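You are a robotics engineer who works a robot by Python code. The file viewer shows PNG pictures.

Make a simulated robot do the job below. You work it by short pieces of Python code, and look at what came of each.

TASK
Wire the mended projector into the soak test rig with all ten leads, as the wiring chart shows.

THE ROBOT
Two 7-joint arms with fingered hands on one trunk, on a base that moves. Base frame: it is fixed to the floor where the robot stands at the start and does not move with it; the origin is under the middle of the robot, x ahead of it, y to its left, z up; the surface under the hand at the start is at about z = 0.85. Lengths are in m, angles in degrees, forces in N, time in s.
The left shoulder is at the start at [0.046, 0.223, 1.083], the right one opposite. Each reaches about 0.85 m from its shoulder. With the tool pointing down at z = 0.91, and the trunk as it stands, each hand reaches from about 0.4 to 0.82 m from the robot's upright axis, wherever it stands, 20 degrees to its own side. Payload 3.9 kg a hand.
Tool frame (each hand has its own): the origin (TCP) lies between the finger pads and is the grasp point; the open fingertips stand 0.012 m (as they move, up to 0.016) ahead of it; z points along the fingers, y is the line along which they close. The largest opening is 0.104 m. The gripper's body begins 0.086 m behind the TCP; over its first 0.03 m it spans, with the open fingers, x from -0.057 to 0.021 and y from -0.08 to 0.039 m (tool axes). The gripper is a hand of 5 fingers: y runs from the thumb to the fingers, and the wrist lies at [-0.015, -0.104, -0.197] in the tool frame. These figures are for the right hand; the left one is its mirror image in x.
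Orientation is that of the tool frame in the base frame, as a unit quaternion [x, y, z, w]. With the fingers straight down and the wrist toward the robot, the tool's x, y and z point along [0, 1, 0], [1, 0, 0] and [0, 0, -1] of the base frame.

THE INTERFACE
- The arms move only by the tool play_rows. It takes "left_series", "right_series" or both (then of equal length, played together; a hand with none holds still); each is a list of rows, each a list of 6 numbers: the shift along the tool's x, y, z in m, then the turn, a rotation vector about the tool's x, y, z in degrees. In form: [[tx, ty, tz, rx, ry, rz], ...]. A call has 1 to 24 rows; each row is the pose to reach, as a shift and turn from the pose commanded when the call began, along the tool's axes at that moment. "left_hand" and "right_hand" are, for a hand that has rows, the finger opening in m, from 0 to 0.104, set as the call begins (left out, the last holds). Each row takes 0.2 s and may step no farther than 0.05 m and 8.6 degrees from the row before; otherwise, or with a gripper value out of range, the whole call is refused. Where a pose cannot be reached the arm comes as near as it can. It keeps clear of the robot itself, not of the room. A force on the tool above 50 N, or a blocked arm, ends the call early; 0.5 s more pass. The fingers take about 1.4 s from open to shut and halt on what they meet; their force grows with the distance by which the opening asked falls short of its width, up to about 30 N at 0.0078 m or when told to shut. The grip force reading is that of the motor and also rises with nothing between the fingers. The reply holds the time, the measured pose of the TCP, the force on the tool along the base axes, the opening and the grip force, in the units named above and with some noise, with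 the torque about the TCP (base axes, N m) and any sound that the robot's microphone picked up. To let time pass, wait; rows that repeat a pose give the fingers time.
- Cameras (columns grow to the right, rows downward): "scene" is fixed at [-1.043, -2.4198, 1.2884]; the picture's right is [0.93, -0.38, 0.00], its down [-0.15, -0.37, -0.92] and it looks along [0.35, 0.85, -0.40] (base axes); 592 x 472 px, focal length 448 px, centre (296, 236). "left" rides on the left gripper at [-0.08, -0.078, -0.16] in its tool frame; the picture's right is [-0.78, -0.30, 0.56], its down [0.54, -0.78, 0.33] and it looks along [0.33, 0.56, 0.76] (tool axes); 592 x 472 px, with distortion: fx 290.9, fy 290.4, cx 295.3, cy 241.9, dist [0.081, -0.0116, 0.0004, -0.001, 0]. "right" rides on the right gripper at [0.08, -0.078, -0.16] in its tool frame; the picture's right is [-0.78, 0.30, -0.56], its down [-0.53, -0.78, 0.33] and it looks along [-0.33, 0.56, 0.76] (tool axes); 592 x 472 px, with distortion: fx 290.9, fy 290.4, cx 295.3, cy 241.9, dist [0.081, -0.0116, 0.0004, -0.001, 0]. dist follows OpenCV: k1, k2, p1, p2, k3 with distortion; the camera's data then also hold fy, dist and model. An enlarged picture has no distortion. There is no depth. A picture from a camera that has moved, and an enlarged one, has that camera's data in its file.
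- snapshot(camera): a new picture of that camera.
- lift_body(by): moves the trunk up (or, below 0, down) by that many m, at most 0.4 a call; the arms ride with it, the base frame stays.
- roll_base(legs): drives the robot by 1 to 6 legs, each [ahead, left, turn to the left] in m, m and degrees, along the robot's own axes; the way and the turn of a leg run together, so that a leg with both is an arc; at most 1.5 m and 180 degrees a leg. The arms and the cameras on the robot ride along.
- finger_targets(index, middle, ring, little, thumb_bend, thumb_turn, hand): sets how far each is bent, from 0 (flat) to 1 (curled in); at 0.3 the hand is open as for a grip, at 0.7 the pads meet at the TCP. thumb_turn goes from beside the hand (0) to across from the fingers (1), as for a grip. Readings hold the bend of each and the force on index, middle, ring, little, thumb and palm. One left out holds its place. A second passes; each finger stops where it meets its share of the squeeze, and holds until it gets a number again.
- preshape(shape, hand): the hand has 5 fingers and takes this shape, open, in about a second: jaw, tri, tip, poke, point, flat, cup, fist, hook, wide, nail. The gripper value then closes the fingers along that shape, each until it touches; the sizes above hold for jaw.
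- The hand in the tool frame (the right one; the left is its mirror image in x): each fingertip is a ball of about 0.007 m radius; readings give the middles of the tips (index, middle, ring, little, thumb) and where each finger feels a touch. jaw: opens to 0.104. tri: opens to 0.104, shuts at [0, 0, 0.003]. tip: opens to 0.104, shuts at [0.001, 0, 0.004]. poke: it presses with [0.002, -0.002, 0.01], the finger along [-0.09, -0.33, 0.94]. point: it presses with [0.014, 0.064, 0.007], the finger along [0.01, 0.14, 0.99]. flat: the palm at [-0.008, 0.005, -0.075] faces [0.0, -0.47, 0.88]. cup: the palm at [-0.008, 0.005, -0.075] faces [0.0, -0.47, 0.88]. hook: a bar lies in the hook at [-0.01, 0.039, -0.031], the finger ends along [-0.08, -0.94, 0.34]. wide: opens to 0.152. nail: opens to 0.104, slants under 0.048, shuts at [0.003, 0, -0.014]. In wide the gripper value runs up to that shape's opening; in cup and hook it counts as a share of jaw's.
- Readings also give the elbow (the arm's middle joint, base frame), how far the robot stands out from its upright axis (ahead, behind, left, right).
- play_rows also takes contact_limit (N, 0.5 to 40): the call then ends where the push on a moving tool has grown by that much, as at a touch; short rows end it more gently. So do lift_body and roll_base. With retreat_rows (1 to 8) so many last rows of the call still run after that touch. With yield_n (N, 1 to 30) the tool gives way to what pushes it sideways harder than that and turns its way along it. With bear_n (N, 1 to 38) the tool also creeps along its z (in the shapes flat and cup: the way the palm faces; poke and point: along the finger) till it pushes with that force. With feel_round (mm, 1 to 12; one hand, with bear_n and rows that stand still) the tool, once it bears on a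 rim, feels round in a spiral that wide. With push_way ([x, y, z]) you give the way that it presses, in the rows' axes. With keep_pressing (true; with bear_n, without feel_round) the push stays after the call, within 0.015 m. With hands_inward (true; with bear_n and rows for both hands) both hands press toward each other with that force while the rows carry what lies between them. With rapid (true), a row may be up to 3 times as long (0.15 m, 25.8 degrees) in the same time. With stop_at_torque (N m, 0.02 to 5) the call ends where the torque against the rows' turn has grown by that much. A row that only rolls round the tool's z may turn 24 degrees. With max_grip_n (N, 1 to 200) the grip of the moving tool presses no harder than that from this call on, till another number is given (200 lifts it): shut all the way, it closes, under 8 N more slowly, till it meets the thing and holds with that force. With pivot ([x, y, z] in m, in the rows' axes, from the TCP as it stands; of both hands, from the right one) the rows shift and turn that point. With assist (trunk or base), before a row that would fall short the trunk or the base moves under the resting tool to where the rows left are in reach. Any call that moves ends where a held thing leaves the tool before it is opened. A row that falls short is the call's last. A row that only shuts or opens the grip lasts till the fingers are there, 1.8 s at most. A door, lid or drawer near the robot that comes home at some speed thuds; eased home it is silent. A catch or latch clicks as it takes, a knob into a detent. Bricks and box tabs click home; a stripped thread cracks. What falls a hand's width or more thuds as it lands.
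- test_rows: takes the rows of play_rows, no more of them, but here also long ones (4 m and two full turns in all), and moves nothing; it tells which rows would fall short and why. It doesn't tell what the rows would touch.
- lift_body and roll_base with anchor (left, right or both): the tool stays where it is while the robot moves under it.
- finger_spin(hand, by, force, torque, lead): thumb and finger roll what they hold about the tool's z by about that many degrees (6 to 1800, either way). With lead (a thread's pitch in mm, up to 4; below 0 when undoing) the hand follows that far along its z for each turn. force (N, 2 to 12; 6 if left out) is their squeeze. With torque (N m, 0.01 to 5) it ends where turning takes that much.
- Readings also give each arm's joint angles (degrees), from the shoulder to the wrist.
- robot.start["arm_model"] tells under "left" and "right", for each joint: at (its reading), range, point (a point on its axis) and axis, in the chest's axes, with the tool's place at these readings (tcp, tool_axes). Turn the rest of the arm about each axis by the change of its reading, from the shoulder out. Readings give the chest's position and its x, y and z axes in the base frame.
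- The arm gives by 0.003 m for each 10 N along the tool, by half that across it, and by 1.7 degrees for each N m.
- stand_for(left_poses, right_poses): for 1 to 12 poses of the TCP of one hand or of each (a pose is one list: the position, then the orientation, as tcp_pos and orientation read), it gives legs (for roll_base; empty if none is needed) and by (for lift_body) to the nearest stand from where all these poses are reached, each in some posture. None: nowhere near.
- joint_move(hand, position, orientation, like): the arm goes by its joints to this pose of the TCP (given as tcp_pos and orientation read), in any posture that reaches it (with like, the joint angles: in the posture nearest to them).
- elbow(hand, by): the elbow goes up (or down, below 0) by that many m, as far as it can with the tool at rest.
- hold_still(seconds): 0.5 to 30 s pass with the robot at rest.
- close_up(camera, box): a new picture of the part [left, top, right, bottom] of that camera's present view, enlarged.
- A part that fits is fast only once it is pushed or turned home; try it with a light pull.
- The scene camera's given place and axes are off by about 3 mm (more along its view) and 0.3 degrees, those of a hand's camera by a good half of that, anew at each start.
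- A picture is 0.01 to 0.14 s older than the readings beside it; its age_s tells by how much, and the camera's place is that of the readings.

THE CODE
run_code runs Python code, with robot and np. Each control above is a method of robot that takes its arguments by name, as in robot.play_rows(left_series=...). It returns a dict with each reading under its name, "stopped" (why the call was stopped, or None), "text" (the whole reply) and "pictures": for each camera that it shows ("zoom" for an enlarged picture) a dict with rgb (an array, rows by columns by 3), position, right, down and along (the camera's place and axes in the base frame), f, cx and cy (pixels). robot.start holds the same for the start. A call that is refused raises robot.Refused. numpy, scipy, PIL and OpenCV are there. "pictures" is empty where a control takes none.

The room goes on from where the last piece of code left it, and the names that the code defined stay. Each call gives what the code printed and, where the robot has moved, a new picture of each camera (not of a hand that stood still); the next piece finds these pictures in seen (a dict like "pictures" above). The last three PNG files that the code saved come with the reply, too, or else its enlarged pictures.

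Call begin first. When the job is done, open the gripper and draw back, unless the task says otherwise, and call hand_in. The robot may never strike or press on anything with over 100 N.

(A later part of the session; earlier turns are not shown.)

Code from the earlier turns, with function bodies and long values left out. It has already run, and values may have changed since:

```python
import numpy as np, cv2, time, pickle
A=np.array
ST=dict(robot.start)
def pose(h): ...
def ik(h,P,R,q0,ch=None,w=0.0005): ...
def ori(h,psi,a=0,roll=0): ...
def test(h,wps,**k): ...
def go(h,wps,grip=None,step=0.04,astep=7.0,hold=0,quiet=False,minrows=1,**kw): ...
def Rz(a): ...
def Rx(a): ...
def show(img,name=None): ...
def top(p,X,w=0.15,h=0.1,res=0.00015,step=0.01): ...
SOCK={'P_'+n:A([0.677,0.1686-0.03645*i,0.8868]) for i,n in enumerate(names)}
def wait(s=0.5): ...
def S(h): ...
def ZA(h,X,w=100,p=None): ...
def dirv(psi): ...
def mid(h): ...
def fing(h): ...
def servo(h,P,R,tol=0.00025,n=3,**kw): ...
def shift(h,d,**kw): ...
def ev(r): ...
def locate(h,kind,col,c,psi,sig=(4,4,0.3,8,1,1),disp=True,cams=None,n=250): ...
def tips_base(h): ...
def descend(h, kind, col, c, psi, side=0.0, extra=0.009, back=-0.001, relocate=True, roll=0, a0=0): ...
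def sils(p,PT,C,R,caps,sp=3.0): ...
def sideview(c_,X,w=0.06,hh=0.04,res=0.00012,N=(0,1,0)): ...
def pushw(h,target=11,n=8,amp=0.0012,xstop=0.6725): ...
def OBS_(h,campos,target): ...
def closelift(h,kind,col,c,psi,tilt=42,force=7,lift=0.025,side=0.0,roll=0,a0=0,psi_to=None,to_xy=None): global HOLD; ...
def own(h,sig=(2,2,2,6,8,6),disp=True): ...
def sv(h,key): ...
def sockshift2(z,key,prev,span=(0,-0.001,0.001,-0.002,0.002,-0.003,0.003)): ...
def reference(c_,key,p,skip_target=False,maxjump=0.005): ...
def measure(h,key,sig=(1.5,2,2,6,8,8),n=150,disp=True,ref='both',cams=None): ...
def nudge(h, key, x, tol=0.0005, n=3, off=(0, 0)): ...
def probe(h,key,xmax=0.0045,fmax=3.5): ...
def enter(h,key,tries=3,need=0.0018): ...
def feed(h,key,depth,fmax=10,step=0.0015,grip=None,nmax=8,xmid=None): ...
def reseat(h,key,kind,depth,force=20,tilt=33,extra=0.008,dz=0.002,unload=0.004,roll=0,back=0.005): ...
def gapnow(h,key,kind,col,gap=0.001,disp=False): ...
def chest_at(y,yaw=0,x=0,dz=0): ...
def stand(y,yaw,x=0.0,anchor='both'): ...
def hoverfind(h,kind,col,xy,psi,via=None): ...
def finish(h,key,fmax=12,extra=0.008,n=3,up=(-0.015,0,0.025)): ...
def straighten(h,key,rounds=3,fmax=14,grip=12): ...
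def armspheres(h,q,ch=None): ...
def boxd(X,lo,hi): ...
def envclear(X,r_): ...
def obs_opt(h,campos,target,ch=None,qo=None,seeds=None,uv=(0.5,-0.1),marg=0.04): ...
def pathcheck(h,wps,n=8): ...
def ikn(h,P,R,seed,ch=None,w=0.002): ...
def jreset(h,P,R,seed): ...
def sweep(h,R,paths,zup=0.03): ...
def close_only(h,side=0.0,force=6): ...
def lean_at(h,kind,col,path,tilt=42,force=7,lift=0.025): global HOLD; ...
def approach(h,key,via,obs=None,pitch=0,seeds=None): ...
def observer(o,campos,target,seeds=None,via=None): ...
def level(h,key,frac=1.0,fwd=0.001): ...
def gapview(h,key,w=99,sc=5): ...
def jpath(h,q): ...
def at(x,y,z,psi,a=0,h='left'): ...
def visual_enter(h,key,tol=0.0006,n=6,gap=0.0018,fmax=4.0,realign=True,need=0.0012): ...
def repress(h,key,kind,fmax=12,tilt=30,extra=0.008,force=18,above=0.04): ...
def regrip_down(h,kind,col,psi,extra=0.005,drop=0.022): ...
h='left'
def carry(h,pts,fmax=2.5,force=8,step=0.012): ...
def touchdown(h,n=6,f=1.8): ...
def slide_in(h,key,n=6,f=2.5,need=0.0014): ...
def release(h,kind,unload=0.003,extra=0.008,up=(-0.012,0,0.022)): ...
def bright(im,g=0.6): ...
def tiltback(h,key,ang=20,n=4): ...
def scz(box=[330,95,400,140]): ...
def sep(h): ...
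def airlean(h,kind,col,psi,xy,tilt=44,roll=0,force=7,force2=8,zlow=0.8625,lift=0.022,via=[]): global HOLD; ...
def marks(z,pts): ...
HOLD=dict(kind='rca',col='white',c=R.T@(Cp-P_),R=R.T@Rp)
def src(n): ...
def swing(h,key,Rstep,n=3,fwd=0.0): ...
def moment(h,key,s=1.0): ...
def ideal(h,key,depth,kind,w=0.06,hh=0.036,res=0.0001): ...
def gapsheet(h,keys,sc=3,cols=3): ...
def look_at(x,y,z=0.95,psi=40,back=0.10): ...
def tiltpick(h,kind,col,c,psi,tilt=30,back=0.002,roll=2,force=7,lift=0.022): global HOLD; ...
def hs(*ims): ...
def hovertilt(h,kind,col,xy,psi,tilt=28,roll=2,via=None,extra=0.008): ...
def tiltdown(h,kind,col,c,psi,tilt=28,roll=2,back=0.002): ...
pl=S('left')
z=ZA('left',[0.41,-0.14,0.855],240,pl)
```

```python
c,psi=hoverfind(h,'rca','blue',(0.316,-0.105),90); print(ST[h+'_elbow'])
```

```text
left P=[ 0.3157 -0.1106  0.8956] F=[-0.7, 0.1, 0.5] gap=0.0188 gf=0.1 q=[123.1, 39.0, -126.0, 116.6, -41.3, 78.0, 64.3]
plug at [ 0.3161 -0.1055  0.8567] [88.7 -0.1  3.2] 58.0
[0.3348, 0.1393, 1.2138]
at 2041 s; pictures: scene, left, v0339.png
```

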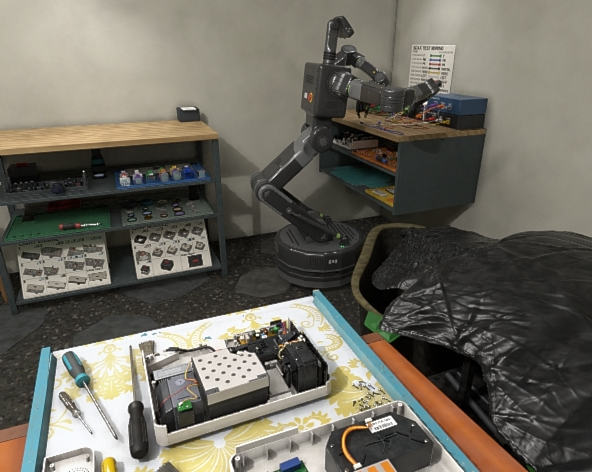

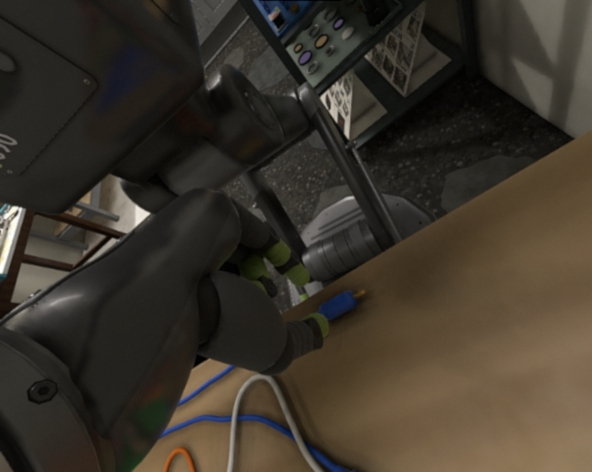

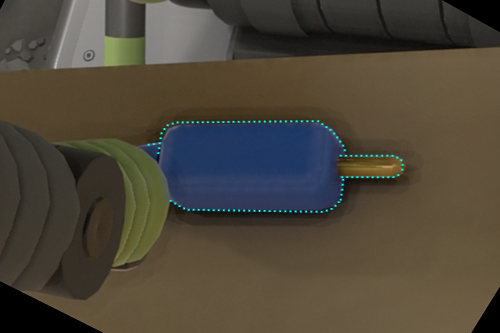

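```python
c,psi,ok=descend(h,'rca','blue',c,psi,back=0.002,roll=2,extra=0.007); print(ok)
if ok:
    touchdown(h); close_only(h,force=7); print('sep',sep(h))
    if sep(h)>20:
        ok=carry(h,[(0.335,-0.05,0.885,86),(0.385,0.07,0.88,75),(0.39,0.075,0.868,72)],force=7); print(sep(h))
        if ok:
            r=shift(h,[0,0,-0.012],step=0.003,contact_limit=2.0,quiet=True); print(bool(r['stopped']),tips_base(h))
            shift(h,[0,0,0.0005],grip=0.021,hold=3,quiet=True); shift(h,[0,0,0.04],step=0.01,hold=1,quiet=True)
wait(); show(ZA('right',[0.38,-0.1,0.86],260)['rgb'])
```

```text
plug at [ 0.3188 -0.105   0.857 ] [89.8  0.   0. ] 36.5
down: index z 0.8595 thumb z 0.8592 None xy err [-0.4815  1.0663]
True
touchdown (array([ 0.3026, -0.107 ,  0.8591]), array([ 0.3368, -0.1086,  0.859 ])) [1.2, -0.4, 3.1] [0.1, 0.1, 0.0, 0.0, 4.3, 0.0]
tips tool [-0.001   0.0072  0.0045] [-0.0006 -0.0146  0.0033] base [ 0.3138 -0.1064  0.8578] [ 0.3356 -0.107   0.8583]
touch [[-0.0009, 0.0033, 0.004], None, None, None, [-0.0022, -0.0145, 0.0082]] ff [5.0, 0.1, 0.1, 0.0, 11.4, 0.0] gap 0.0032 F [2.2, -0.9, 6.5]
tips tool [-0.0005  0.0099  0.0051] [ 0.0001 -0.0133  0.003 ] base [ 0.3092 -0.106   0.8821] [ 0.3325 -0.1068  0.8833]
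touch [[-0.0021, 0.0037, 0.0051], None, None, None, [-0.0005, -0.0073, 0.0038]] ff [8.1, 0.0, 0.0, 0.1, 8.1, 0.1] gap 0.0025 F [0.0, -1.1, -0.2]
sep 23.3
(0.335, -0.05, 0.885, 86) [0.9, -0.5, 0.3] 8.5 0.0025 [121.7, 49.6, -124.7, 116.3, -48.3, 88.1, 58.3]
(0.385, 0.07, 0.88, 75) [0.4, -0.2, -0.2] 8.1 0.0014 [124.3, 60.1, -130.1, 106.1, -60.4, 103.5, 32.3]
(0.39, 0.075, 0.868, 72) [-0.2, 0.9, -0.6] 8.1 0.0014 [122.8, 59.6, -130.3, 105.6, -63.1, 102.9, 29.0]
22.1
True (array([0.3798, 0.08  , 0.8584]), array([0.4004, 0.0715, 0.8598]))
at 2061 s; pictures: scene, left, v0340.png
```

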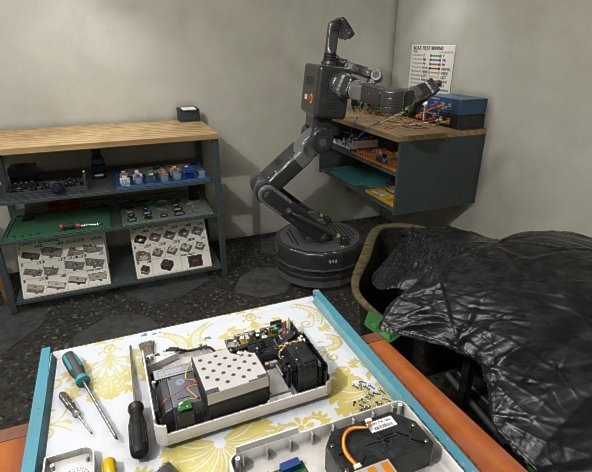

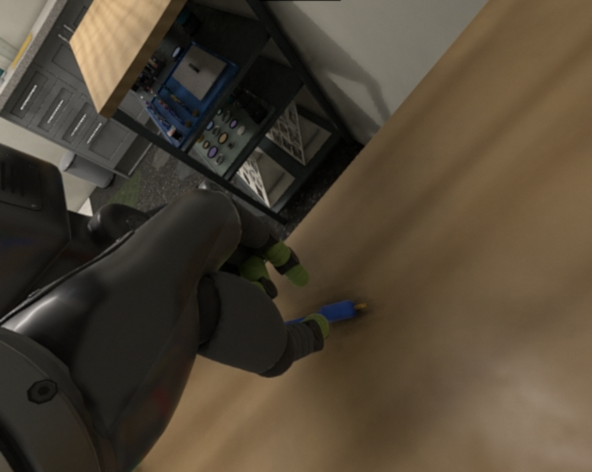

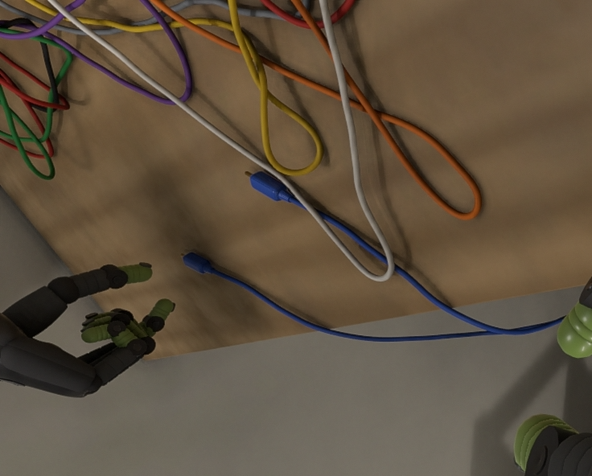

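```python
show(S('right')['rgb'])
go(h,[at(0.40,0.0,0.95,60,3),at(0.39,-0.22,0.96,40,5)],step=0.03,astep=6,hold=1); wait()
pl=S('left'); z=ZA('left',[0.41,-0.14,0.855],240,pl); show(top(z,[0.40,-0.14,0.855],0.2,0.18,0.0002,0.01))
```

```text
left P=[ 0.3903 -0.2192  0.9649] F=[0.1, 1.2, 0.2] gap=0.0211 gf=0.0 q=[124.6, 7.4, -114.7, 90.4, -45.5, 105.9, 31.7]
at 2065 s; pictures: scene, left, v0341.png, v0342.png
```

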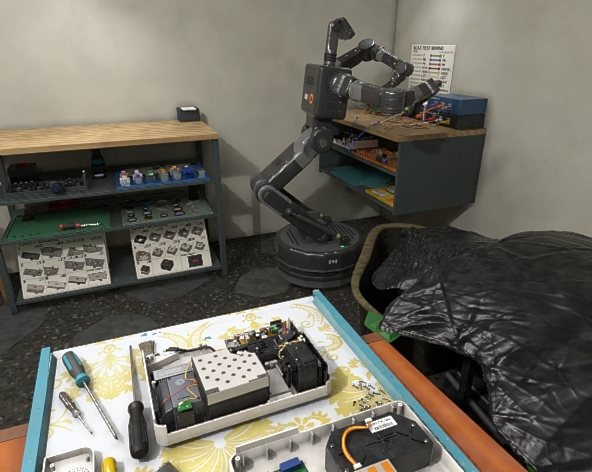

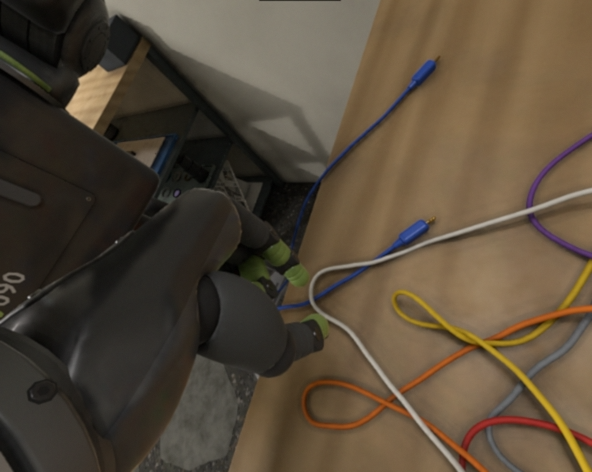

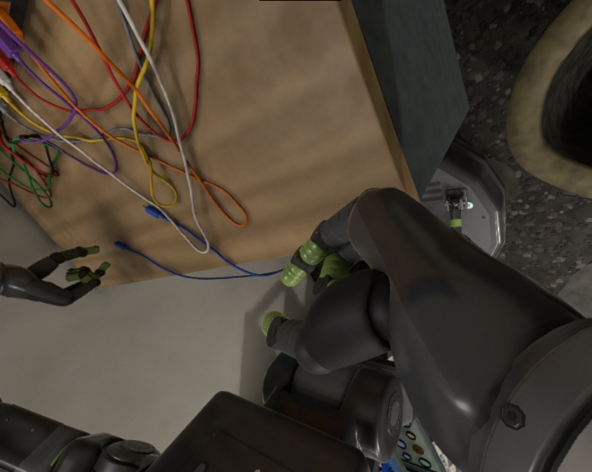

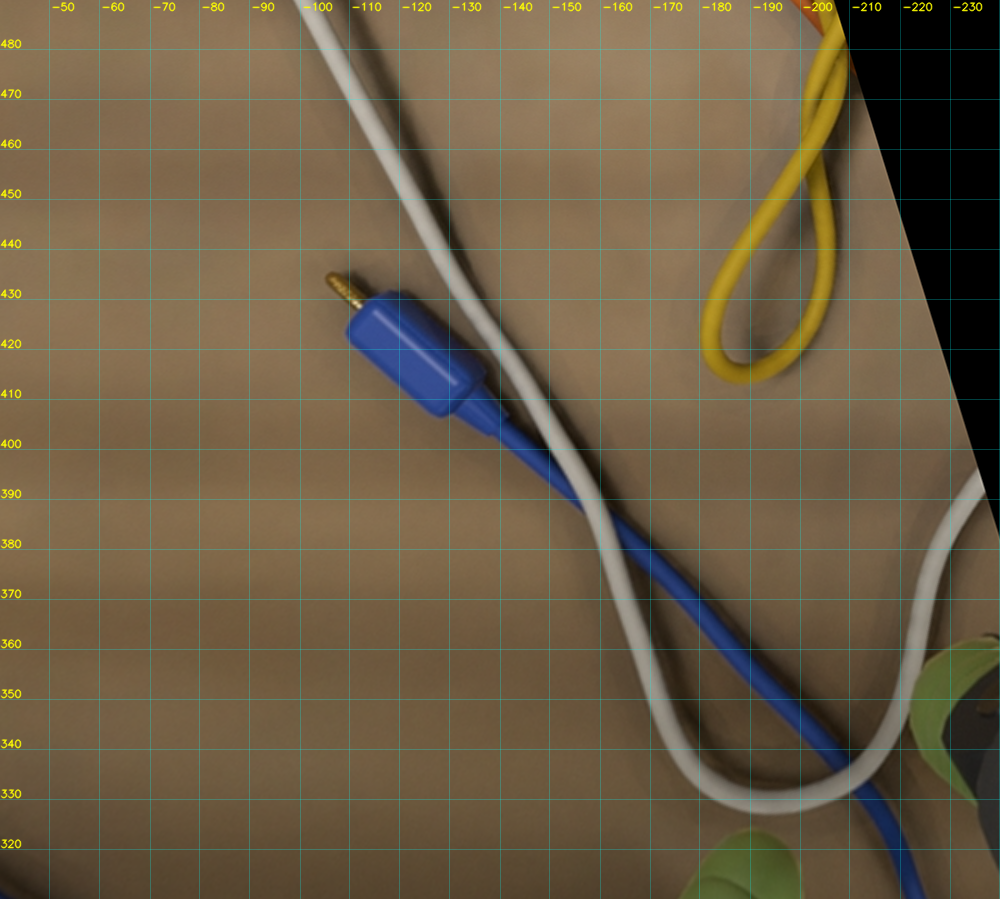

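```python
c,psi=hovertilt(h,'rca','blue',(0.419,-0.123),50,extra=0.006)
R=ori(h,psi,28,2); X=A([c[0],c[1],0.874])-dirv(psi)*0.001+R[:,1]*0.003
servo(h,X-R@mid(h),R,tol=0.0006,n=2,step=0.008,astep=4)
r=shift(h,[0,0,-0.011],step=0.003,contact_limit=3.0,quiet=True); print(bool(r['stopped']),tips_base(h)); wait()
c,psi=locate(h,'rca','blue',c,psi,sig=(2,2,0.2,3,.5,.5),n=140)
X=sum(tips_base(h))/2; print('pinch in plug frame',(Rz(-psi)@(X-c)*1000).round(1),sep(h))
show(ZA('right',[0.42,-0.13,0.86],99)['rgb'])
```

```text
left P=[ 0.4163 -0.1272  0.8858] F=[0.2, -0.7, 0.9] gap=0.0189 gf=0.0 q=[118.7, 8.9, -127.5, 97.4, -59.6, 102.1, 49.6]
plug at [ 0.4205 -0.1232  0.857 ] [49.4 -0.2  0.2] 53.5
servo err mm [ 1.16 -0.09  1.17] F [-0.5, 0.0, -0.2]
False (array([ 0.405 , -0.111 ,  0.8637]), array([ 0.4296, -0.1329,  0.8633]))
plug at [ 0.4205 -0.1243  0.8569] [49.  -0.   0.3] 57.6
pinch in plug frame [-0.   3.9  6.6] 32.9
at 2071 s; pictures: scene, left, v0343.png, v0344.png, v0345.png
```

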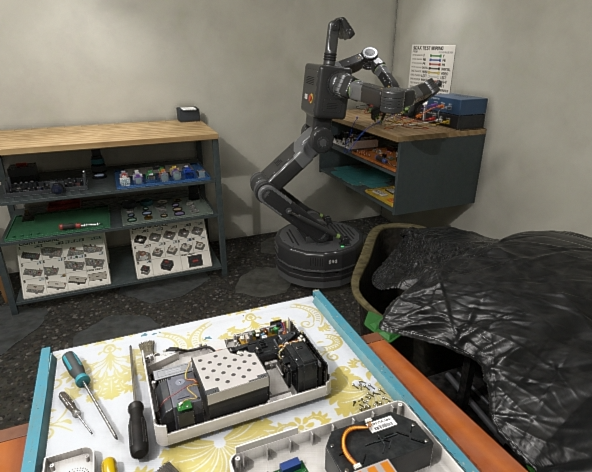

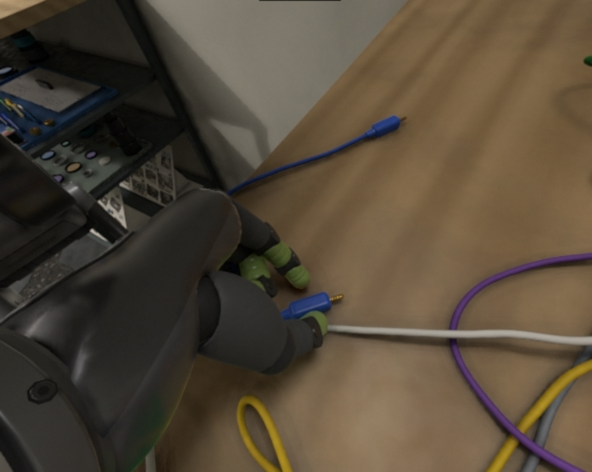

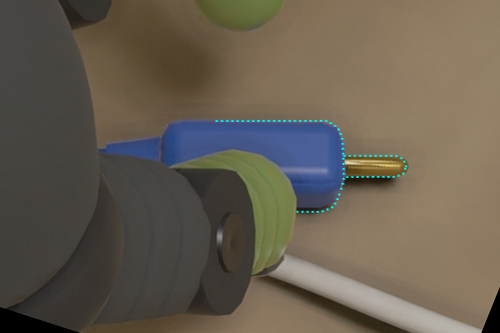

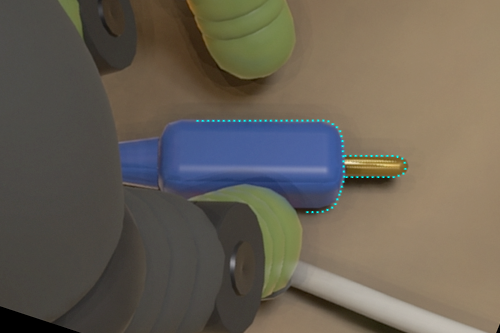

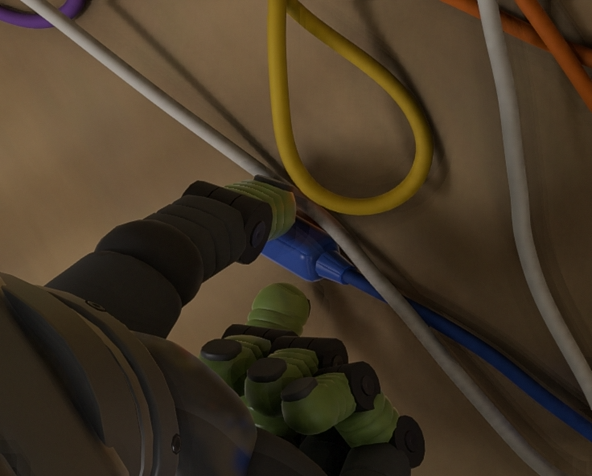

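```python
Ry_=pose(h)[1][:,1]*[1,1,0]
shift(h,Ry_*0.001+[0,0,-0.002],step=0.002,hold=1,quiet=True); print(ST[h+'_force'],tips_base(h))
shift(h,Ry_*0.010,step=0.002,hold=1,quiet=True); print(ST[h+'_force'],tips_base(h))
shift(h,-Ry_*0.003,step=0.002,hold=1,quiet=True); wait()
c,psi=locate(h,'rca','blue',c+Ry_*0.009,psi+4,sig=(3,3,0.2,6,.5,3),n=180)
X=sum(tips_base(h))/2; print('pinch in plug frame',(Rz(-psi)@(X-c)*1000).round(1),sep(h))
```

```text
[0.0, -1.6, 3.1] (array([ 0.4053, -0.1101,  0.863 ]), array([ 0.4298, -0.1321,  0.8627]))
[3.0, -1.3, 3.0] (array([ 0.3999, -0.1046,  0.8612]), array([ 0.4244, -0.1265,  0.8607]))
plug at [ 0.4125 -0.1176  0.857 ] [48.9 -0.2  1.4] 61.1
pinch in plug frame [1.1 1.5 4.3] 31.3
at 2076 s; pictures: scene, left, v0346.png
```

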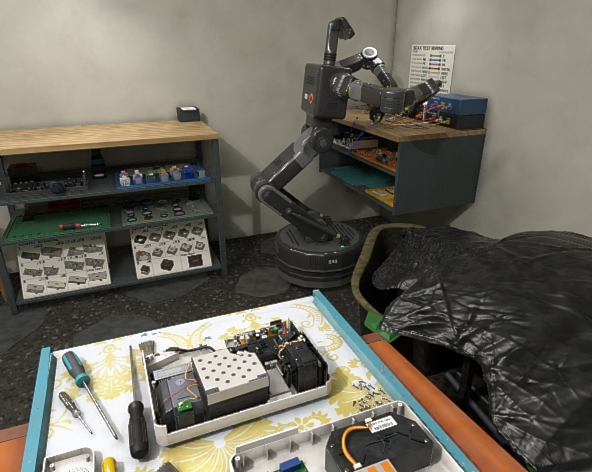

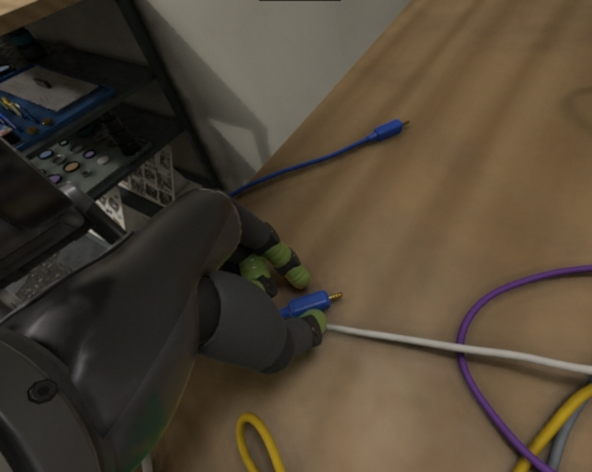

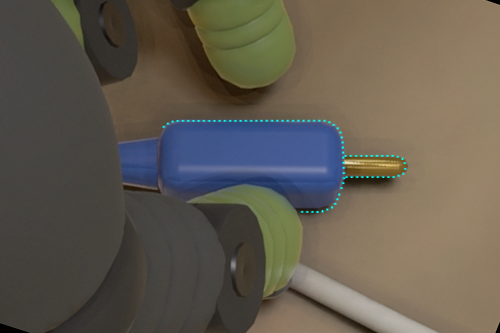

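```python
shift(h,[0,0,0.007],step=0.003,hold=1,quiet=True)
shift(h,dirv(psi)*0.007+Ry_*0.002,step=0.003,hold=1,quiet=True); wait()
c,psi=locate(h,'rca','blue',c,psi,sig=(2,2,0.2,4,.5,3),n=150)
X=sum(tips_base(h))/2; print('pinch in plug frame',(Rz(-psi)@(X-c)*1000).round(1),sep(h))
R=pose(h)[1]; Xn=A([c[0],c[1],X[2]])+dirv(psi)*0.007+Ry_*0.003
shift(h,Xn-X,step=0.003,hold=1,quiet=True)
r=shift(h,[0,0,-0.010],step=0.002,contact_limit=2.5,quiet=True); print(bool(r['stopped']),tips_base(h),ST[h+'_finger forces']); wait()
c,psi=locate(h,'rca','blue',c,psi,sig=(2,2,0.2,4,.5,3),n=150)
X=sum(tips_base(h))/2; print('pinch in plug frame',(Rz(-psi)@(X-c)*1000).round(1),sep(h))
```

```text
plug at [ 0.414  -0.1173  0.857 ] [49.2  0.1  2. ] 49.3
pinch in plug frame [ 4.9  4.1 11.2] 33.6
True (array([ 0.4044, -0.0963,  0.8627]), array([ 0.4288, -0.1194,  0.8621])) [0.0, 0.1, 0.1, 0.0, 0.0, 0.1]
plug at [ 0.4135 -0.1169  0.857 ] [49.7 -0.   1.2] 48.8
pinch in plug frame [8.9 4.1 5.1] 32.7
at 2081 s; pictures: scene, left, v0347.png, v0348.png
```

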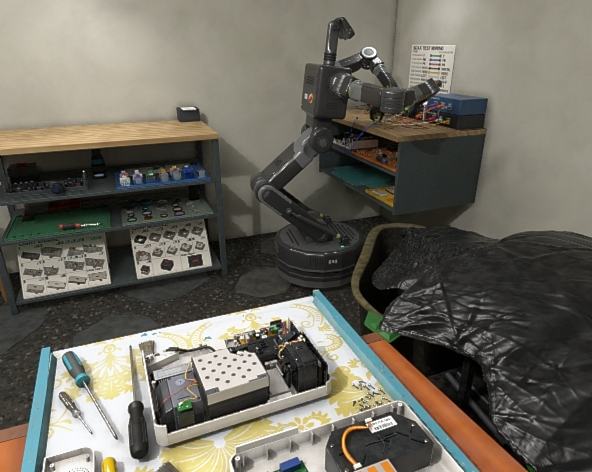

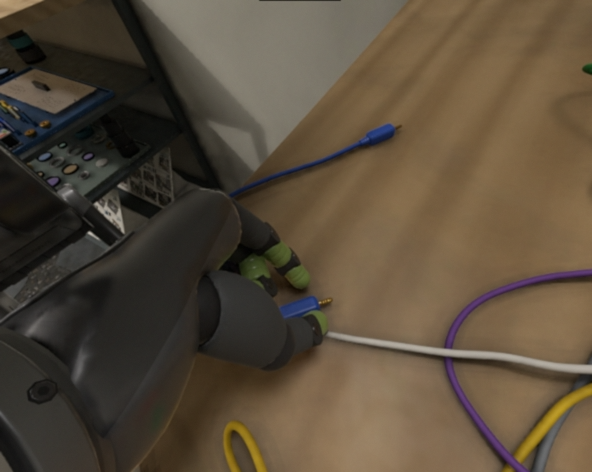

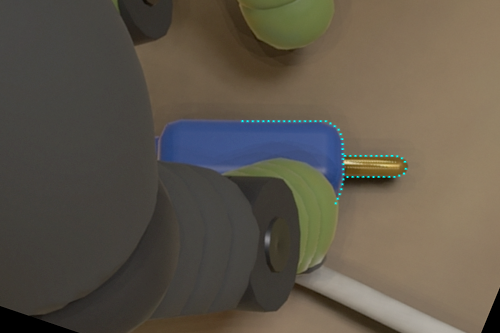

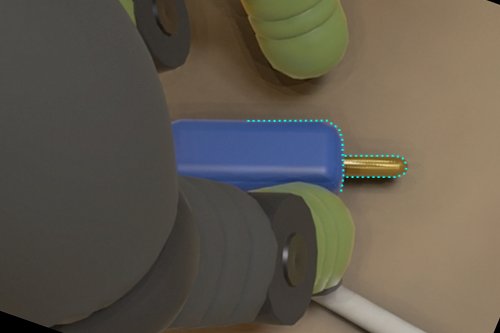

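```python
shift(h,-dirv(psi)*0.001,hold=1,quiet=True); touchdown(h,n=5,f=2.0)
shift(h,Ry_*0.002+[0,0,0.0003],grip=0.0,max_grip_n=4,hold=4,quiet=True); fing(h); print(sep(h))
shift(h,[0,0,0.004],step=0.002,hold=2,quiet=True); print(sep(h),ST[h+'_finger forces'],ST[h+'_force']); wait()
show(ZA('left',sum(tips_base(h))/2,130)['rgb'])
```

```text
touchdown (array([ 0.4036, -0.0992,  0.8627]), array([ 0.4284, -0.1209,  0.8619])) [1.3, 0.5, 2.6] [0.0, 0.0, 0.1, 0.1, 0.0, 0.1]
tips tool [-0.0018  0.0095  0.0041] [-0.0001 -0.0133  0.003 ] base [ 0.4076 -0.1017  0.8633] [ 0.4236 -0.1181  0.8626]
touch [[-0.0005, 0.0036, 0.0043], None, None, None, [-0.0002, -0.0079, 0.0023]] ff [4.2, 0.0, 0.0, 0.0, 4.3, 0.0] gap 0.0087 F [0.3, -0.4, -0.1]
22.9
22.9 [4.2, 0.0, 0.0, 0.0, 4.3, 0.0] [-0.1, 1.0, -1.2]
at 2085 s; pictures: scene, left, v0349.png
```

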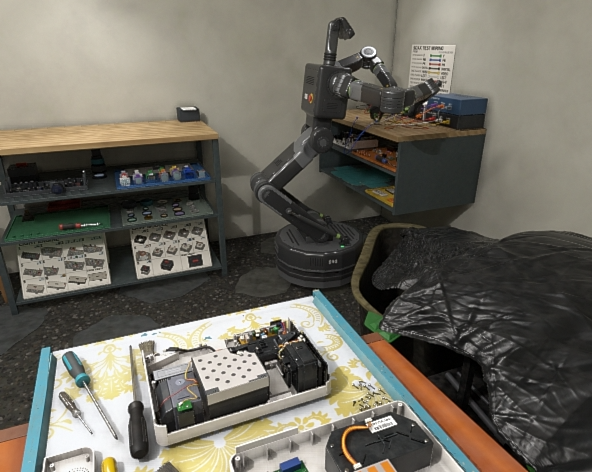

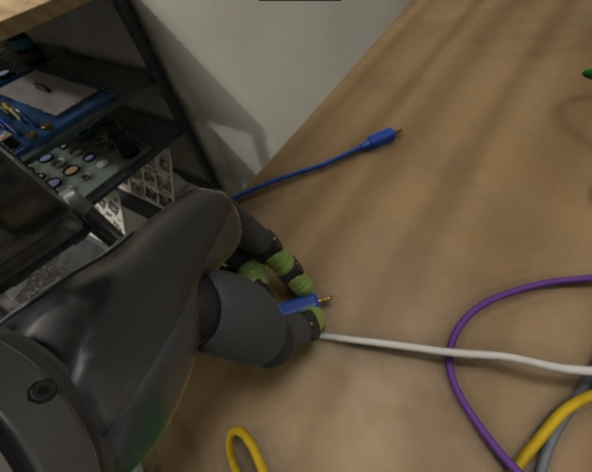

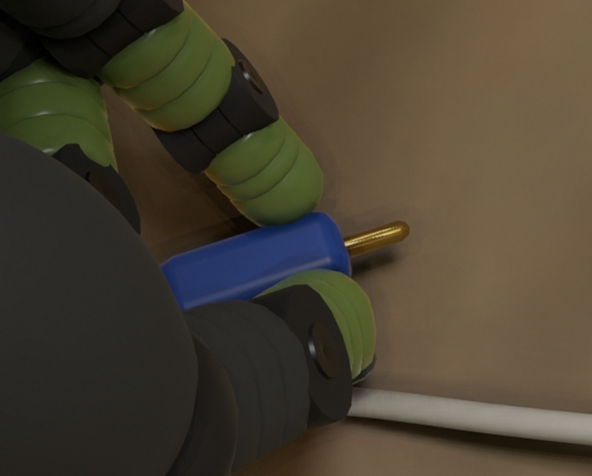

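```python
ok=carry(h,[(0.42,-0.085,0.868,56,28),(0.445,-0.01,0.868,62,28)],force=5,step=0.008); print(sep(h))
r=shift(h,[0,0,-0.010],step=0.002,contact_limit=1.8,quiet=True); print(bool(r['stopped']),tips_base(h))
shift(h,[0,0,0.0005],grip=0.020,hold=3,quiet=True); shift(h,[0,0,0.003],hold=1,quiet=True); wait()
X=sum(tips_base(h))/2
c,psi=locate(h,'rca','blue',X-dirv(60)*0.007,60,sig=(3,3,0.2,8,.5,3),n=180); print('pinch in plug frame',(Rz(-psi)@(X-c)*1000).round(1))
show(ZA('right',[0.38,-0.1,0.86],260)['rgb'])
```

```text
(0.42, -0.085, 0.868, 56, 28) [0.3, 0.6, -0.4] 5.1 0.0061 [118.1, 15.4, -130.0, 100.4, -61.3, 99.2, 52.9]
(0.445, -0.01, 0.868, 62, 28) [-0.5, -1.3, -0.7] 5.1 0.006 [119.5, 26.2, -134.6, 99.4, -65.7, 100.0, 47.4]
23.9
True (array([ 0.4356, -0.0039,  0.8628]), array([ 0.4537, -0.0163,  0.8633]))
plug at [ 0.4414 -0.0166  0.8569] [46.3 -0.1  2.4] 53.0
pinch in plug frame [5.8 1.7 7.2]
at 2094 s; pictures: scene, left, v0350.png, v0351.png
```

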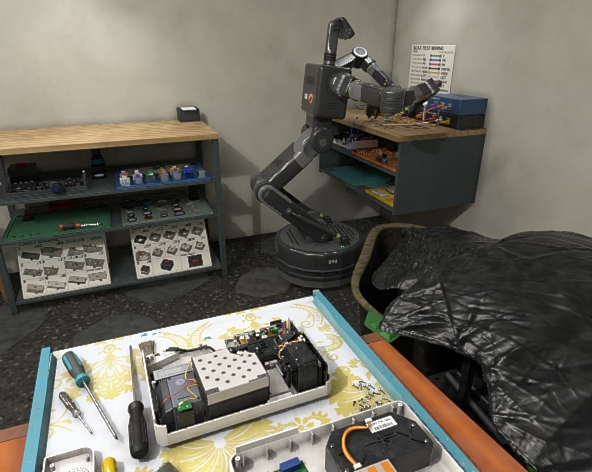

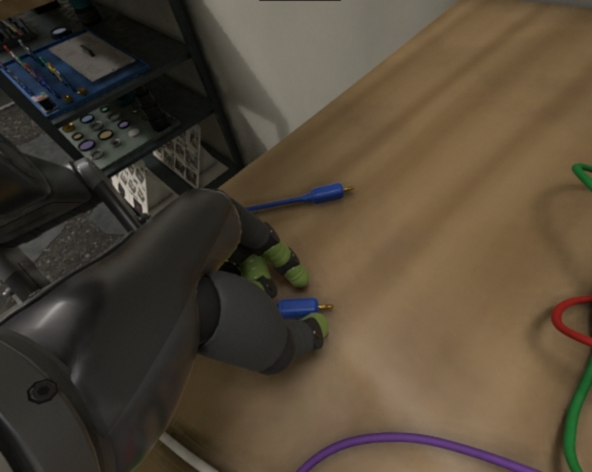

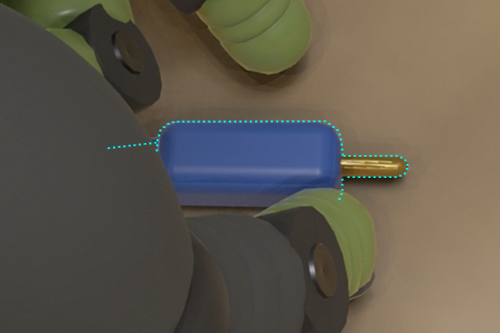

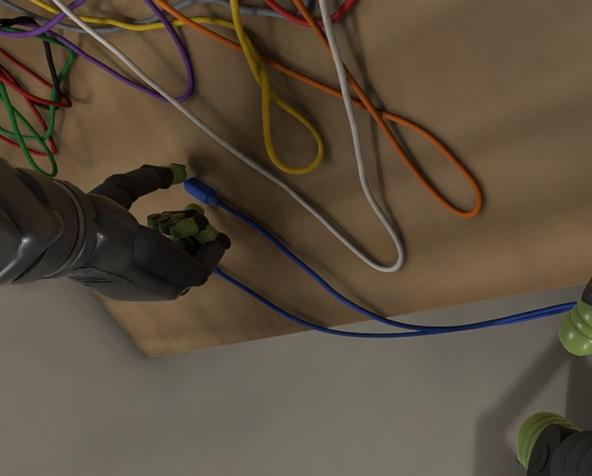

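```python
shift(h,[0,0,0.008],hold=1,quiet=True)
c,psi,ok=tiltdown(h,'rca','blue',c,psi,tilt=30,back=0.003)
if ok:
    tiltpick(h,'rca','blue',c,psi,tilt=30,back=0.003,force=8); wait(); own(h)
```

```text
servo err mm [ 0.17 -1.85  1.73] F [0.1, 0.8, -0.7]
False (array([ 0.4262, -0.0077,  0.8649]), array([ 0.4504, -0.0322,  0.8642]))
plug at [ 0.4407 -0.0174  0.8569] [46.2  0.1  0.2] 61.5
pinch in plug frame [-3.4 -0.   7.7]
servo err mm [ 1.55 -0.71  1.13] F [0.1, 0.1, 0.1]
touchdown (array([ 0.4272, -0.01  ,  0.8606]), array([ 0.4508, -0.033 ,  0.8607])) [0.3, 0.3, 4.4] [0.1, 0.0, 0.0, 0.0, 4.2, 0.0]
closed 22.4 (array([ 0.434 , -0.0138,  0.8598]), array([ 0.4497, -0.0298,  0.8603])) [0.0, -0.1, 3.4] [5.0, 0.1, 0.0, 0.1, 7.3, 0.1]
lifted: sep 23.4 [5.0, 0.0, 0.1, 0.0, 4.9, 0.1]
in hand: pinch in plug frame mm [-3.2  1.7  4.6] ypr [40.7  0.3 10.5] rel tilt 29.1 59.4
at 2107 s; pictures: scene, left, v0352.png, v0353.png
```

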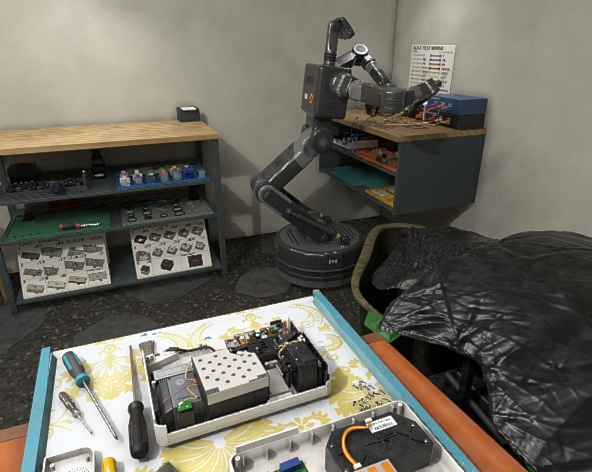

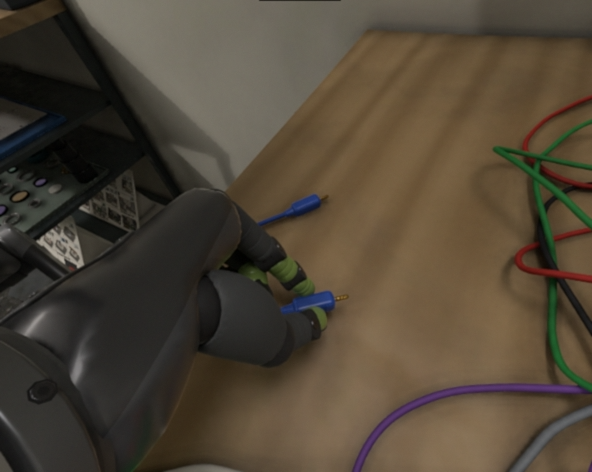

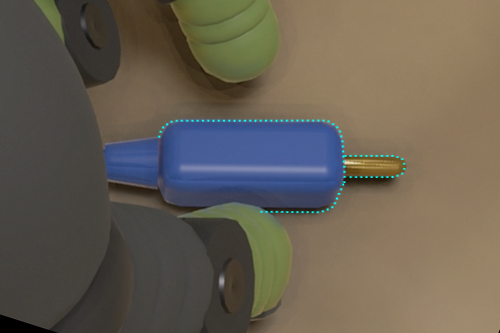

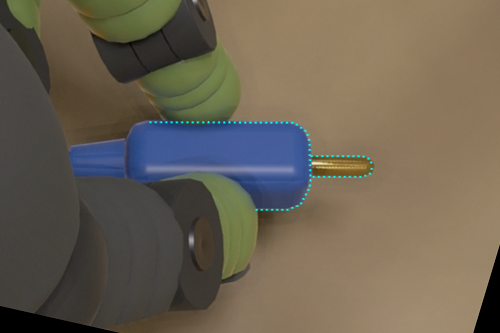

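```python
key='P_PB'
ok=carry(h,[(0.47,0.02,0.91,36,30),(0.53,0.09,0.935,20,30),(0.60,0.132,0.935,4,30)],force=8); print(sep(h))
qo=ik(h,*at(0.664,0.134,0.884,0,30),A(ST[h+'_joint angles'],float))[0]
for cp in [(0.55,-0.27,1.08),(0.53,-0.25,1.10)]:
    P,R,q=obs_opt('right',cp,SOCK[key]+[-0.02,0,0],qo=qo); X,r_=armspheres('right',q); i=np.argsort(X[:,2]-r_)[:3]; print(np.c_[X[i],r_[i]].round(3))
    print(test('right',[(P,R)]).split('\n')[0][:80]); pathcheck('right',[(P,R)])
wait(); show(S('left')['rgb'])
```

```text
(0.47, 0.02, 0.91, 36, 30) [1.3, 0.3, -1.3] 5.0 0.0011 [128.6, 31.6, -136.8, 112.8, -82.7, 100.7, 31.5]
(0.53, 0.09, 0.935, 20, 30) [-1.8, 0.5, 0.2] 5.0 0.0011 [132.5, 47.4, -137.1, 112.6, -104.3, 100.3, 4.4]
(0.6, 0.132, 0.935, 4, 30) [-0.4, -0.2, 0.7] 4.8 0.0009 [125.7, 58.3, -127.9, 104.1, -121.5, 92.0, -22.8]
23.2
q [ 81.  18. -77.  87. -73.  49. -81.] cam [ 0.55   -0.2702  1.0801] img [ 0.5  -0.41] clear 0.025 other 0.116 tcp [ 0.4756 -0.1347  0.961 ]
[[ 0.482 -0.187  0.95   0.05 ]
 [ 0.482 -0.237  0.984  0.055]
 [ 0.477 -0.139  0.961  0.03 ]]
every row is in reach
path: env 0.025 other 0.125 ikerr 0.0 end q [ 80.  18. -75.  87. -74.  50. -80.]
q [ 83.  17. -78.  88. -82.  50. -85.] cam [ 0.53   -0.2502  1.1001] img [ 0.48 -0.42] clear 0.025 other 0.118 tcp [ 0.4754 -0.1334  0.9536]
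[[ 0.487 -0.185  0.95   0.05 ]
 [ 0.477 -0.138  0.955  0.03 ]
 [ 0.483 -0.233  0.989  0.055]]
every row is in reach
path: env 0.025 other 0.128 ikerr 0.0 end q [ 82.  17. -77.  88. -83.  51. -84.]
at 2114 s; pictures: scene, left, v0354.png
```

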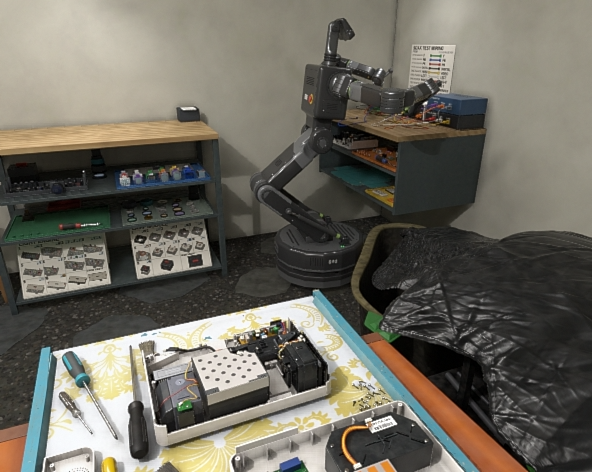

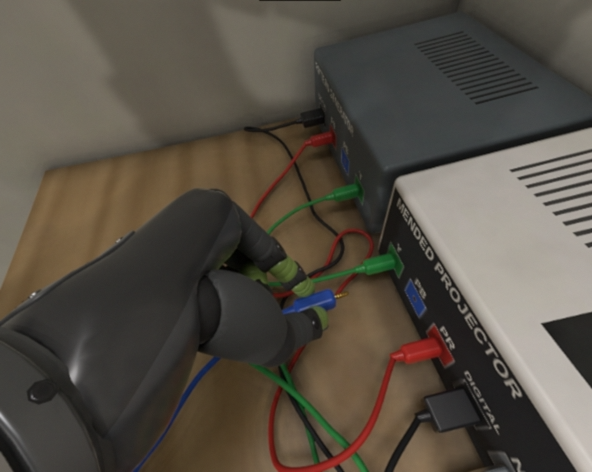

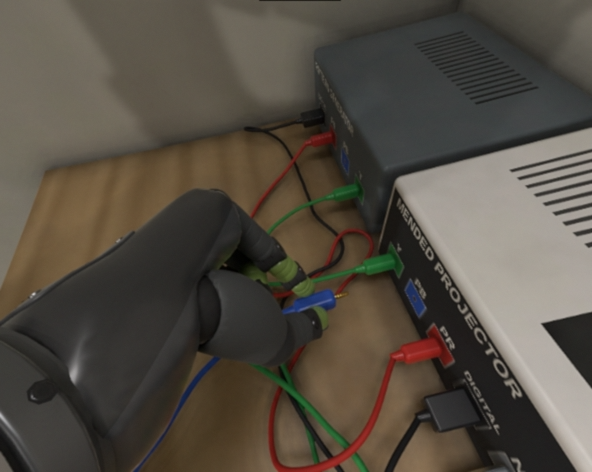

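```python
P,R,q=obs_opt('right',(0.53,-0.245,1.115),SOCK[key]+[-0.02,0,0],qo=qo); w=pathcheck('right',[(P+[0,0,0.02],R),(P,R)]); t=test('right',[(P+[0,0,0.02],R),(P,R)]).split('\n')[0]
assert 'every' in t and w[0]>0.01 and w[1]>0.02
go('right',[(P+[0,0,0.02],R),(P,R)],step=0.03,astep=6,hold=1)
own(h,disp=False); HOLD['R']=HOLD['R']@Rx(-7)
approach(h,key,[(SOCK[key]+[-0.035,0,0.025],0)],obs=None,pitch=1); print(sep(h),ST[h+'_finger forces'],ST[h+'_joint angles'],np.degrees(np.arcsin(pose(h)[1][0,2])))
```

```text
q [ 85.  16. -78.  87. -83.  52. -86.] cam [ 0.53   -0.2452  1.115 ] img [ 0.49 -0.4 ] clear 0.034 other 0.117 tcp [ 0.483  -0.1384  0.9586]
path: env 0.034 other 0.115 ikerr 0.0 end q [ 85.  16. -77.  87. -84.  53. -86.]
right P=[ 0.4828 -0.1406  0.9544] F=[0.6, -0.2, 0.2] gap=0.0219 gf=0.0 q=[82.9, 16.7, -75.5, 88.1, -85.6, 53.6, -86.2]
in hand: pinch in plug frame mm [-2.8  1.   4.4] ypr [ 3.2  2.2 10. ] rel tilt 27.9 62.3
left P=[0.6328 0.1385 0.8904] F=[-0.2, -0.4, 0.8] gap=0.0027 gf=3.6 q=[115.6, 56.4, -123.2, 94.0, -122.5, 83.2, -27.9]
tips tool [-0.0005  0.0083  0.005 ] [-0.0003 -0.0138  0.0034] base [0.6354 0.1466 0.8858] [0.635  0.1246 0.8883]
touch [[-0.0001, 0.0033, 0.0046], None, None, None, [-0.0007, -0.0094, 0.0046]] ff [5.3, 0.0, 0.0, 0.0, 5.3, 0.0] gap 0.0027 F [-0.2, -0.4, 0.8]
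tip-sock [-20.18   1.16  -1.89] ypr [ 1.8 -2.5  3.5] score 89 moved [ 0.9  0.  -0.8] shifts [[0.9, -2.4, -0.6], [0.8, -1.4, -1.8]]
servo err mm [ 0.84 -0.68 -0.31] F [0.0, 0.1, -0.1]
tip-sock [-8.96  1.04 -0.01] ypr [0.8 0.3 2.5] score 115 moved [-0.8  1.4  0.6] shifts [[0.7, -0.6, -0.0], [0.8, -1.4, -1.9]]
23.4 [5.0, 0.0, 0.0, 0.0, 5.0, 0.0] [115.0, 57.1, -123.1, 94.3, -125.8, 80.1, -26.6] 31.19656925485867
at 2123 s; pictures: scene, right, left, v0355.png
```

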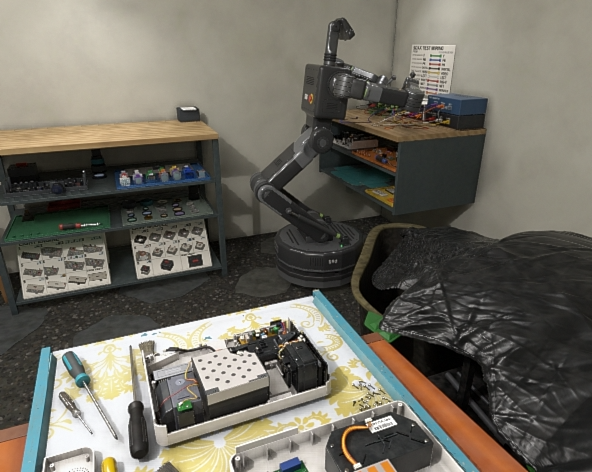

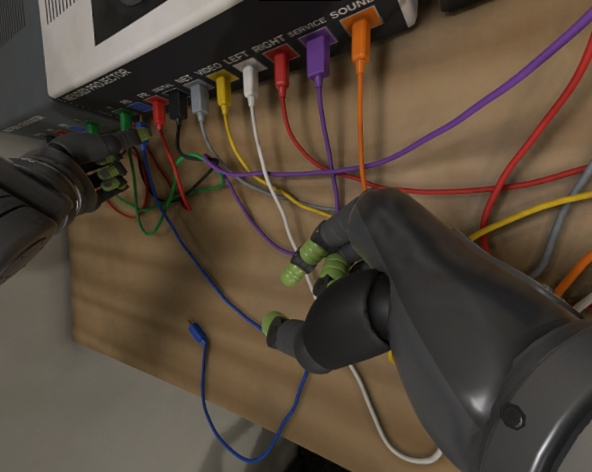

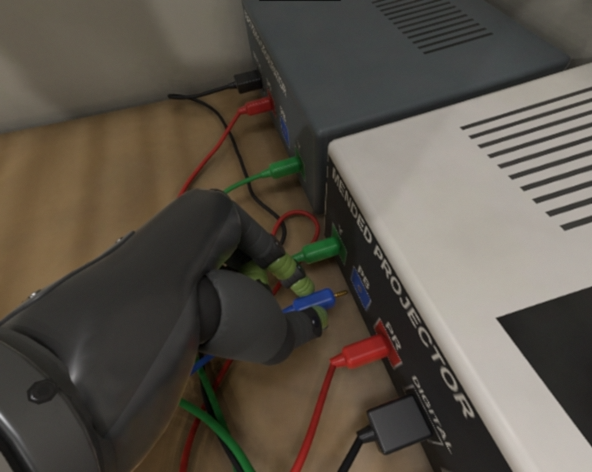

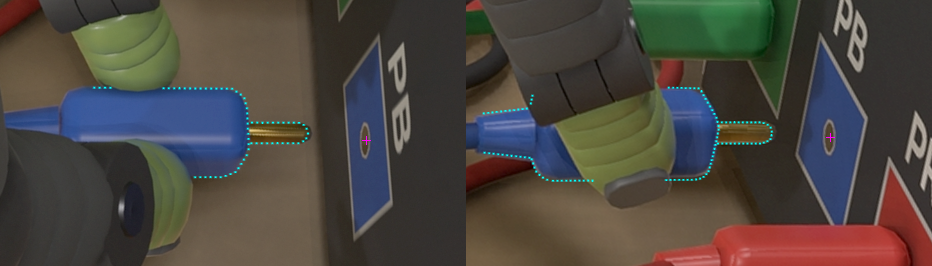

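```python
ok=visual_enter(h,key,realign=False,n=4); print(ok,sep(h),ST[h+'_finger forces'])
```

```text
tip-sock [-8.9   0.99  0.  ] ypr [0.3 0.6 2.5] score 114 moved [ 0.1  0.2 -0.1] shifts [[0.7, -0.6, -0.0], [0.8, -1.4, -1.9]]
left keeps old shift
right keeps old shift
tip-sock [-0.8   1.06 -0.03] ypr [1.3 0.1 2.3] score 91 moved [ 0.5  1.2 -0.8] shifts [[0.7, -0.6, -0.0], [0.8, -1.4, -1.9]]
left keeps old shift
right keeps old shift
tip-sock [-2.24 -0.4  -0.11] ypr [ 1.5 -0.1  3.5] score 103 moved [ 1.7 -2.9  0.7] shifts [[0.7, -0.6, -0.0], [0.8, -1.4, -1.9]]
  probe [ 1.  -1.  -0.6] F [ 0.2  0.  -0.6]
  probe [ 2.1 -1.1 -0.4] F [ 0.   0.5 -0.2]
  probe [ 2.1 -0.5 -0.2] F [-0.8  0.3 -0.3]
  probe [ 2.6 -1.7 -0.2] F [-2.6  0.4  0.7]
  probe [ 4.1 -1.2 -0.5] F [-3.1  0.3  0. ]
  probe [ 6.6 -0.  -0. ] F [-4.4  0.8  0.4]
left keeps old shift
right keeps old shift
tip-sock [ 2.59  0.3  -0.42] ypr [ 5.2 -1.4  3.3] score 71 moved [-3.9 -1.1  0.1] shifts [[0.7, -0.6, -0.0], [0.8, -1.4, -1.9]]
True 22.6 [9.7, 0.1, 0.0, 0.0, 9.0, 0.0]
at 2132 s; pictures: scene, left, v0356.png
```

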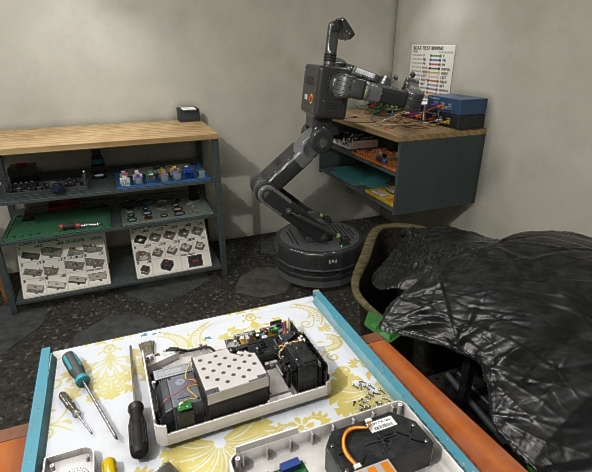

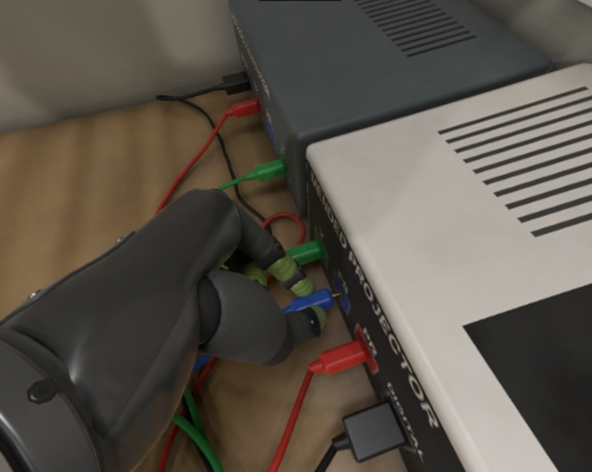

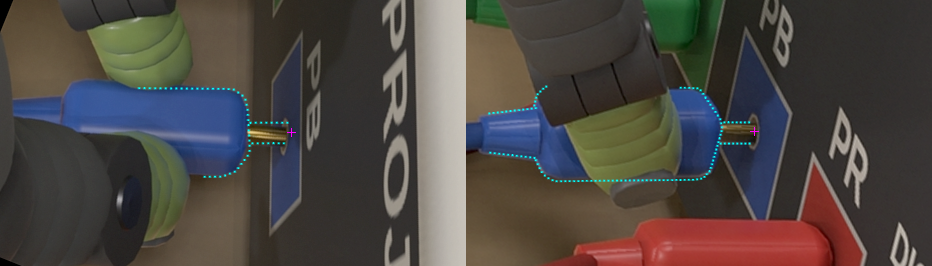

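```python
x0=pose(h)[0][0]
for i in range(4):
    r=shift(h,[0.0015,0,0],hold=2,quiet=True,grip=0.0,max_grip_n=11)
    print('dx %.1f'%((pose(h)[0][0]-x0)*1000),ST[h+'_force'],ST[h+'_finger forces'],sep(h),tips_base(h),ev(r))
    if -ST[h+'_force'][0]>9: break
ideal(h,key,0.006,'rca')
```

```text
dx -0.1 [-6.4, 0.6, 0.8] [11.8, 0.0, 0.0, 0.0, 11.6, 0.1] 21.3 (array([0.6611, 0.1445, 0.8862]), array([0.6602, 0.1235, 0.8895])) []
dx 2.4 [-7.5, 1.4, 0.0] [12.2, 0.0, 0.0, 0.1, 11.4, 0.0] 22.7 (array([0.6641, 0.1465, 0.8855]), array([0.6616, 0.1242, 0.8884])) []
dx 2.3 [-9.1, 0.9, 0.6] [12.2, 0.0, 0.0, 0.1, 11.7, 0.1] 21.3 (array([0.6639, 0.1463, 0.8859]), array([0.662 , 0.1252, 0.8885])) []
at 2134 s; pictures: scene, v0357.png
```

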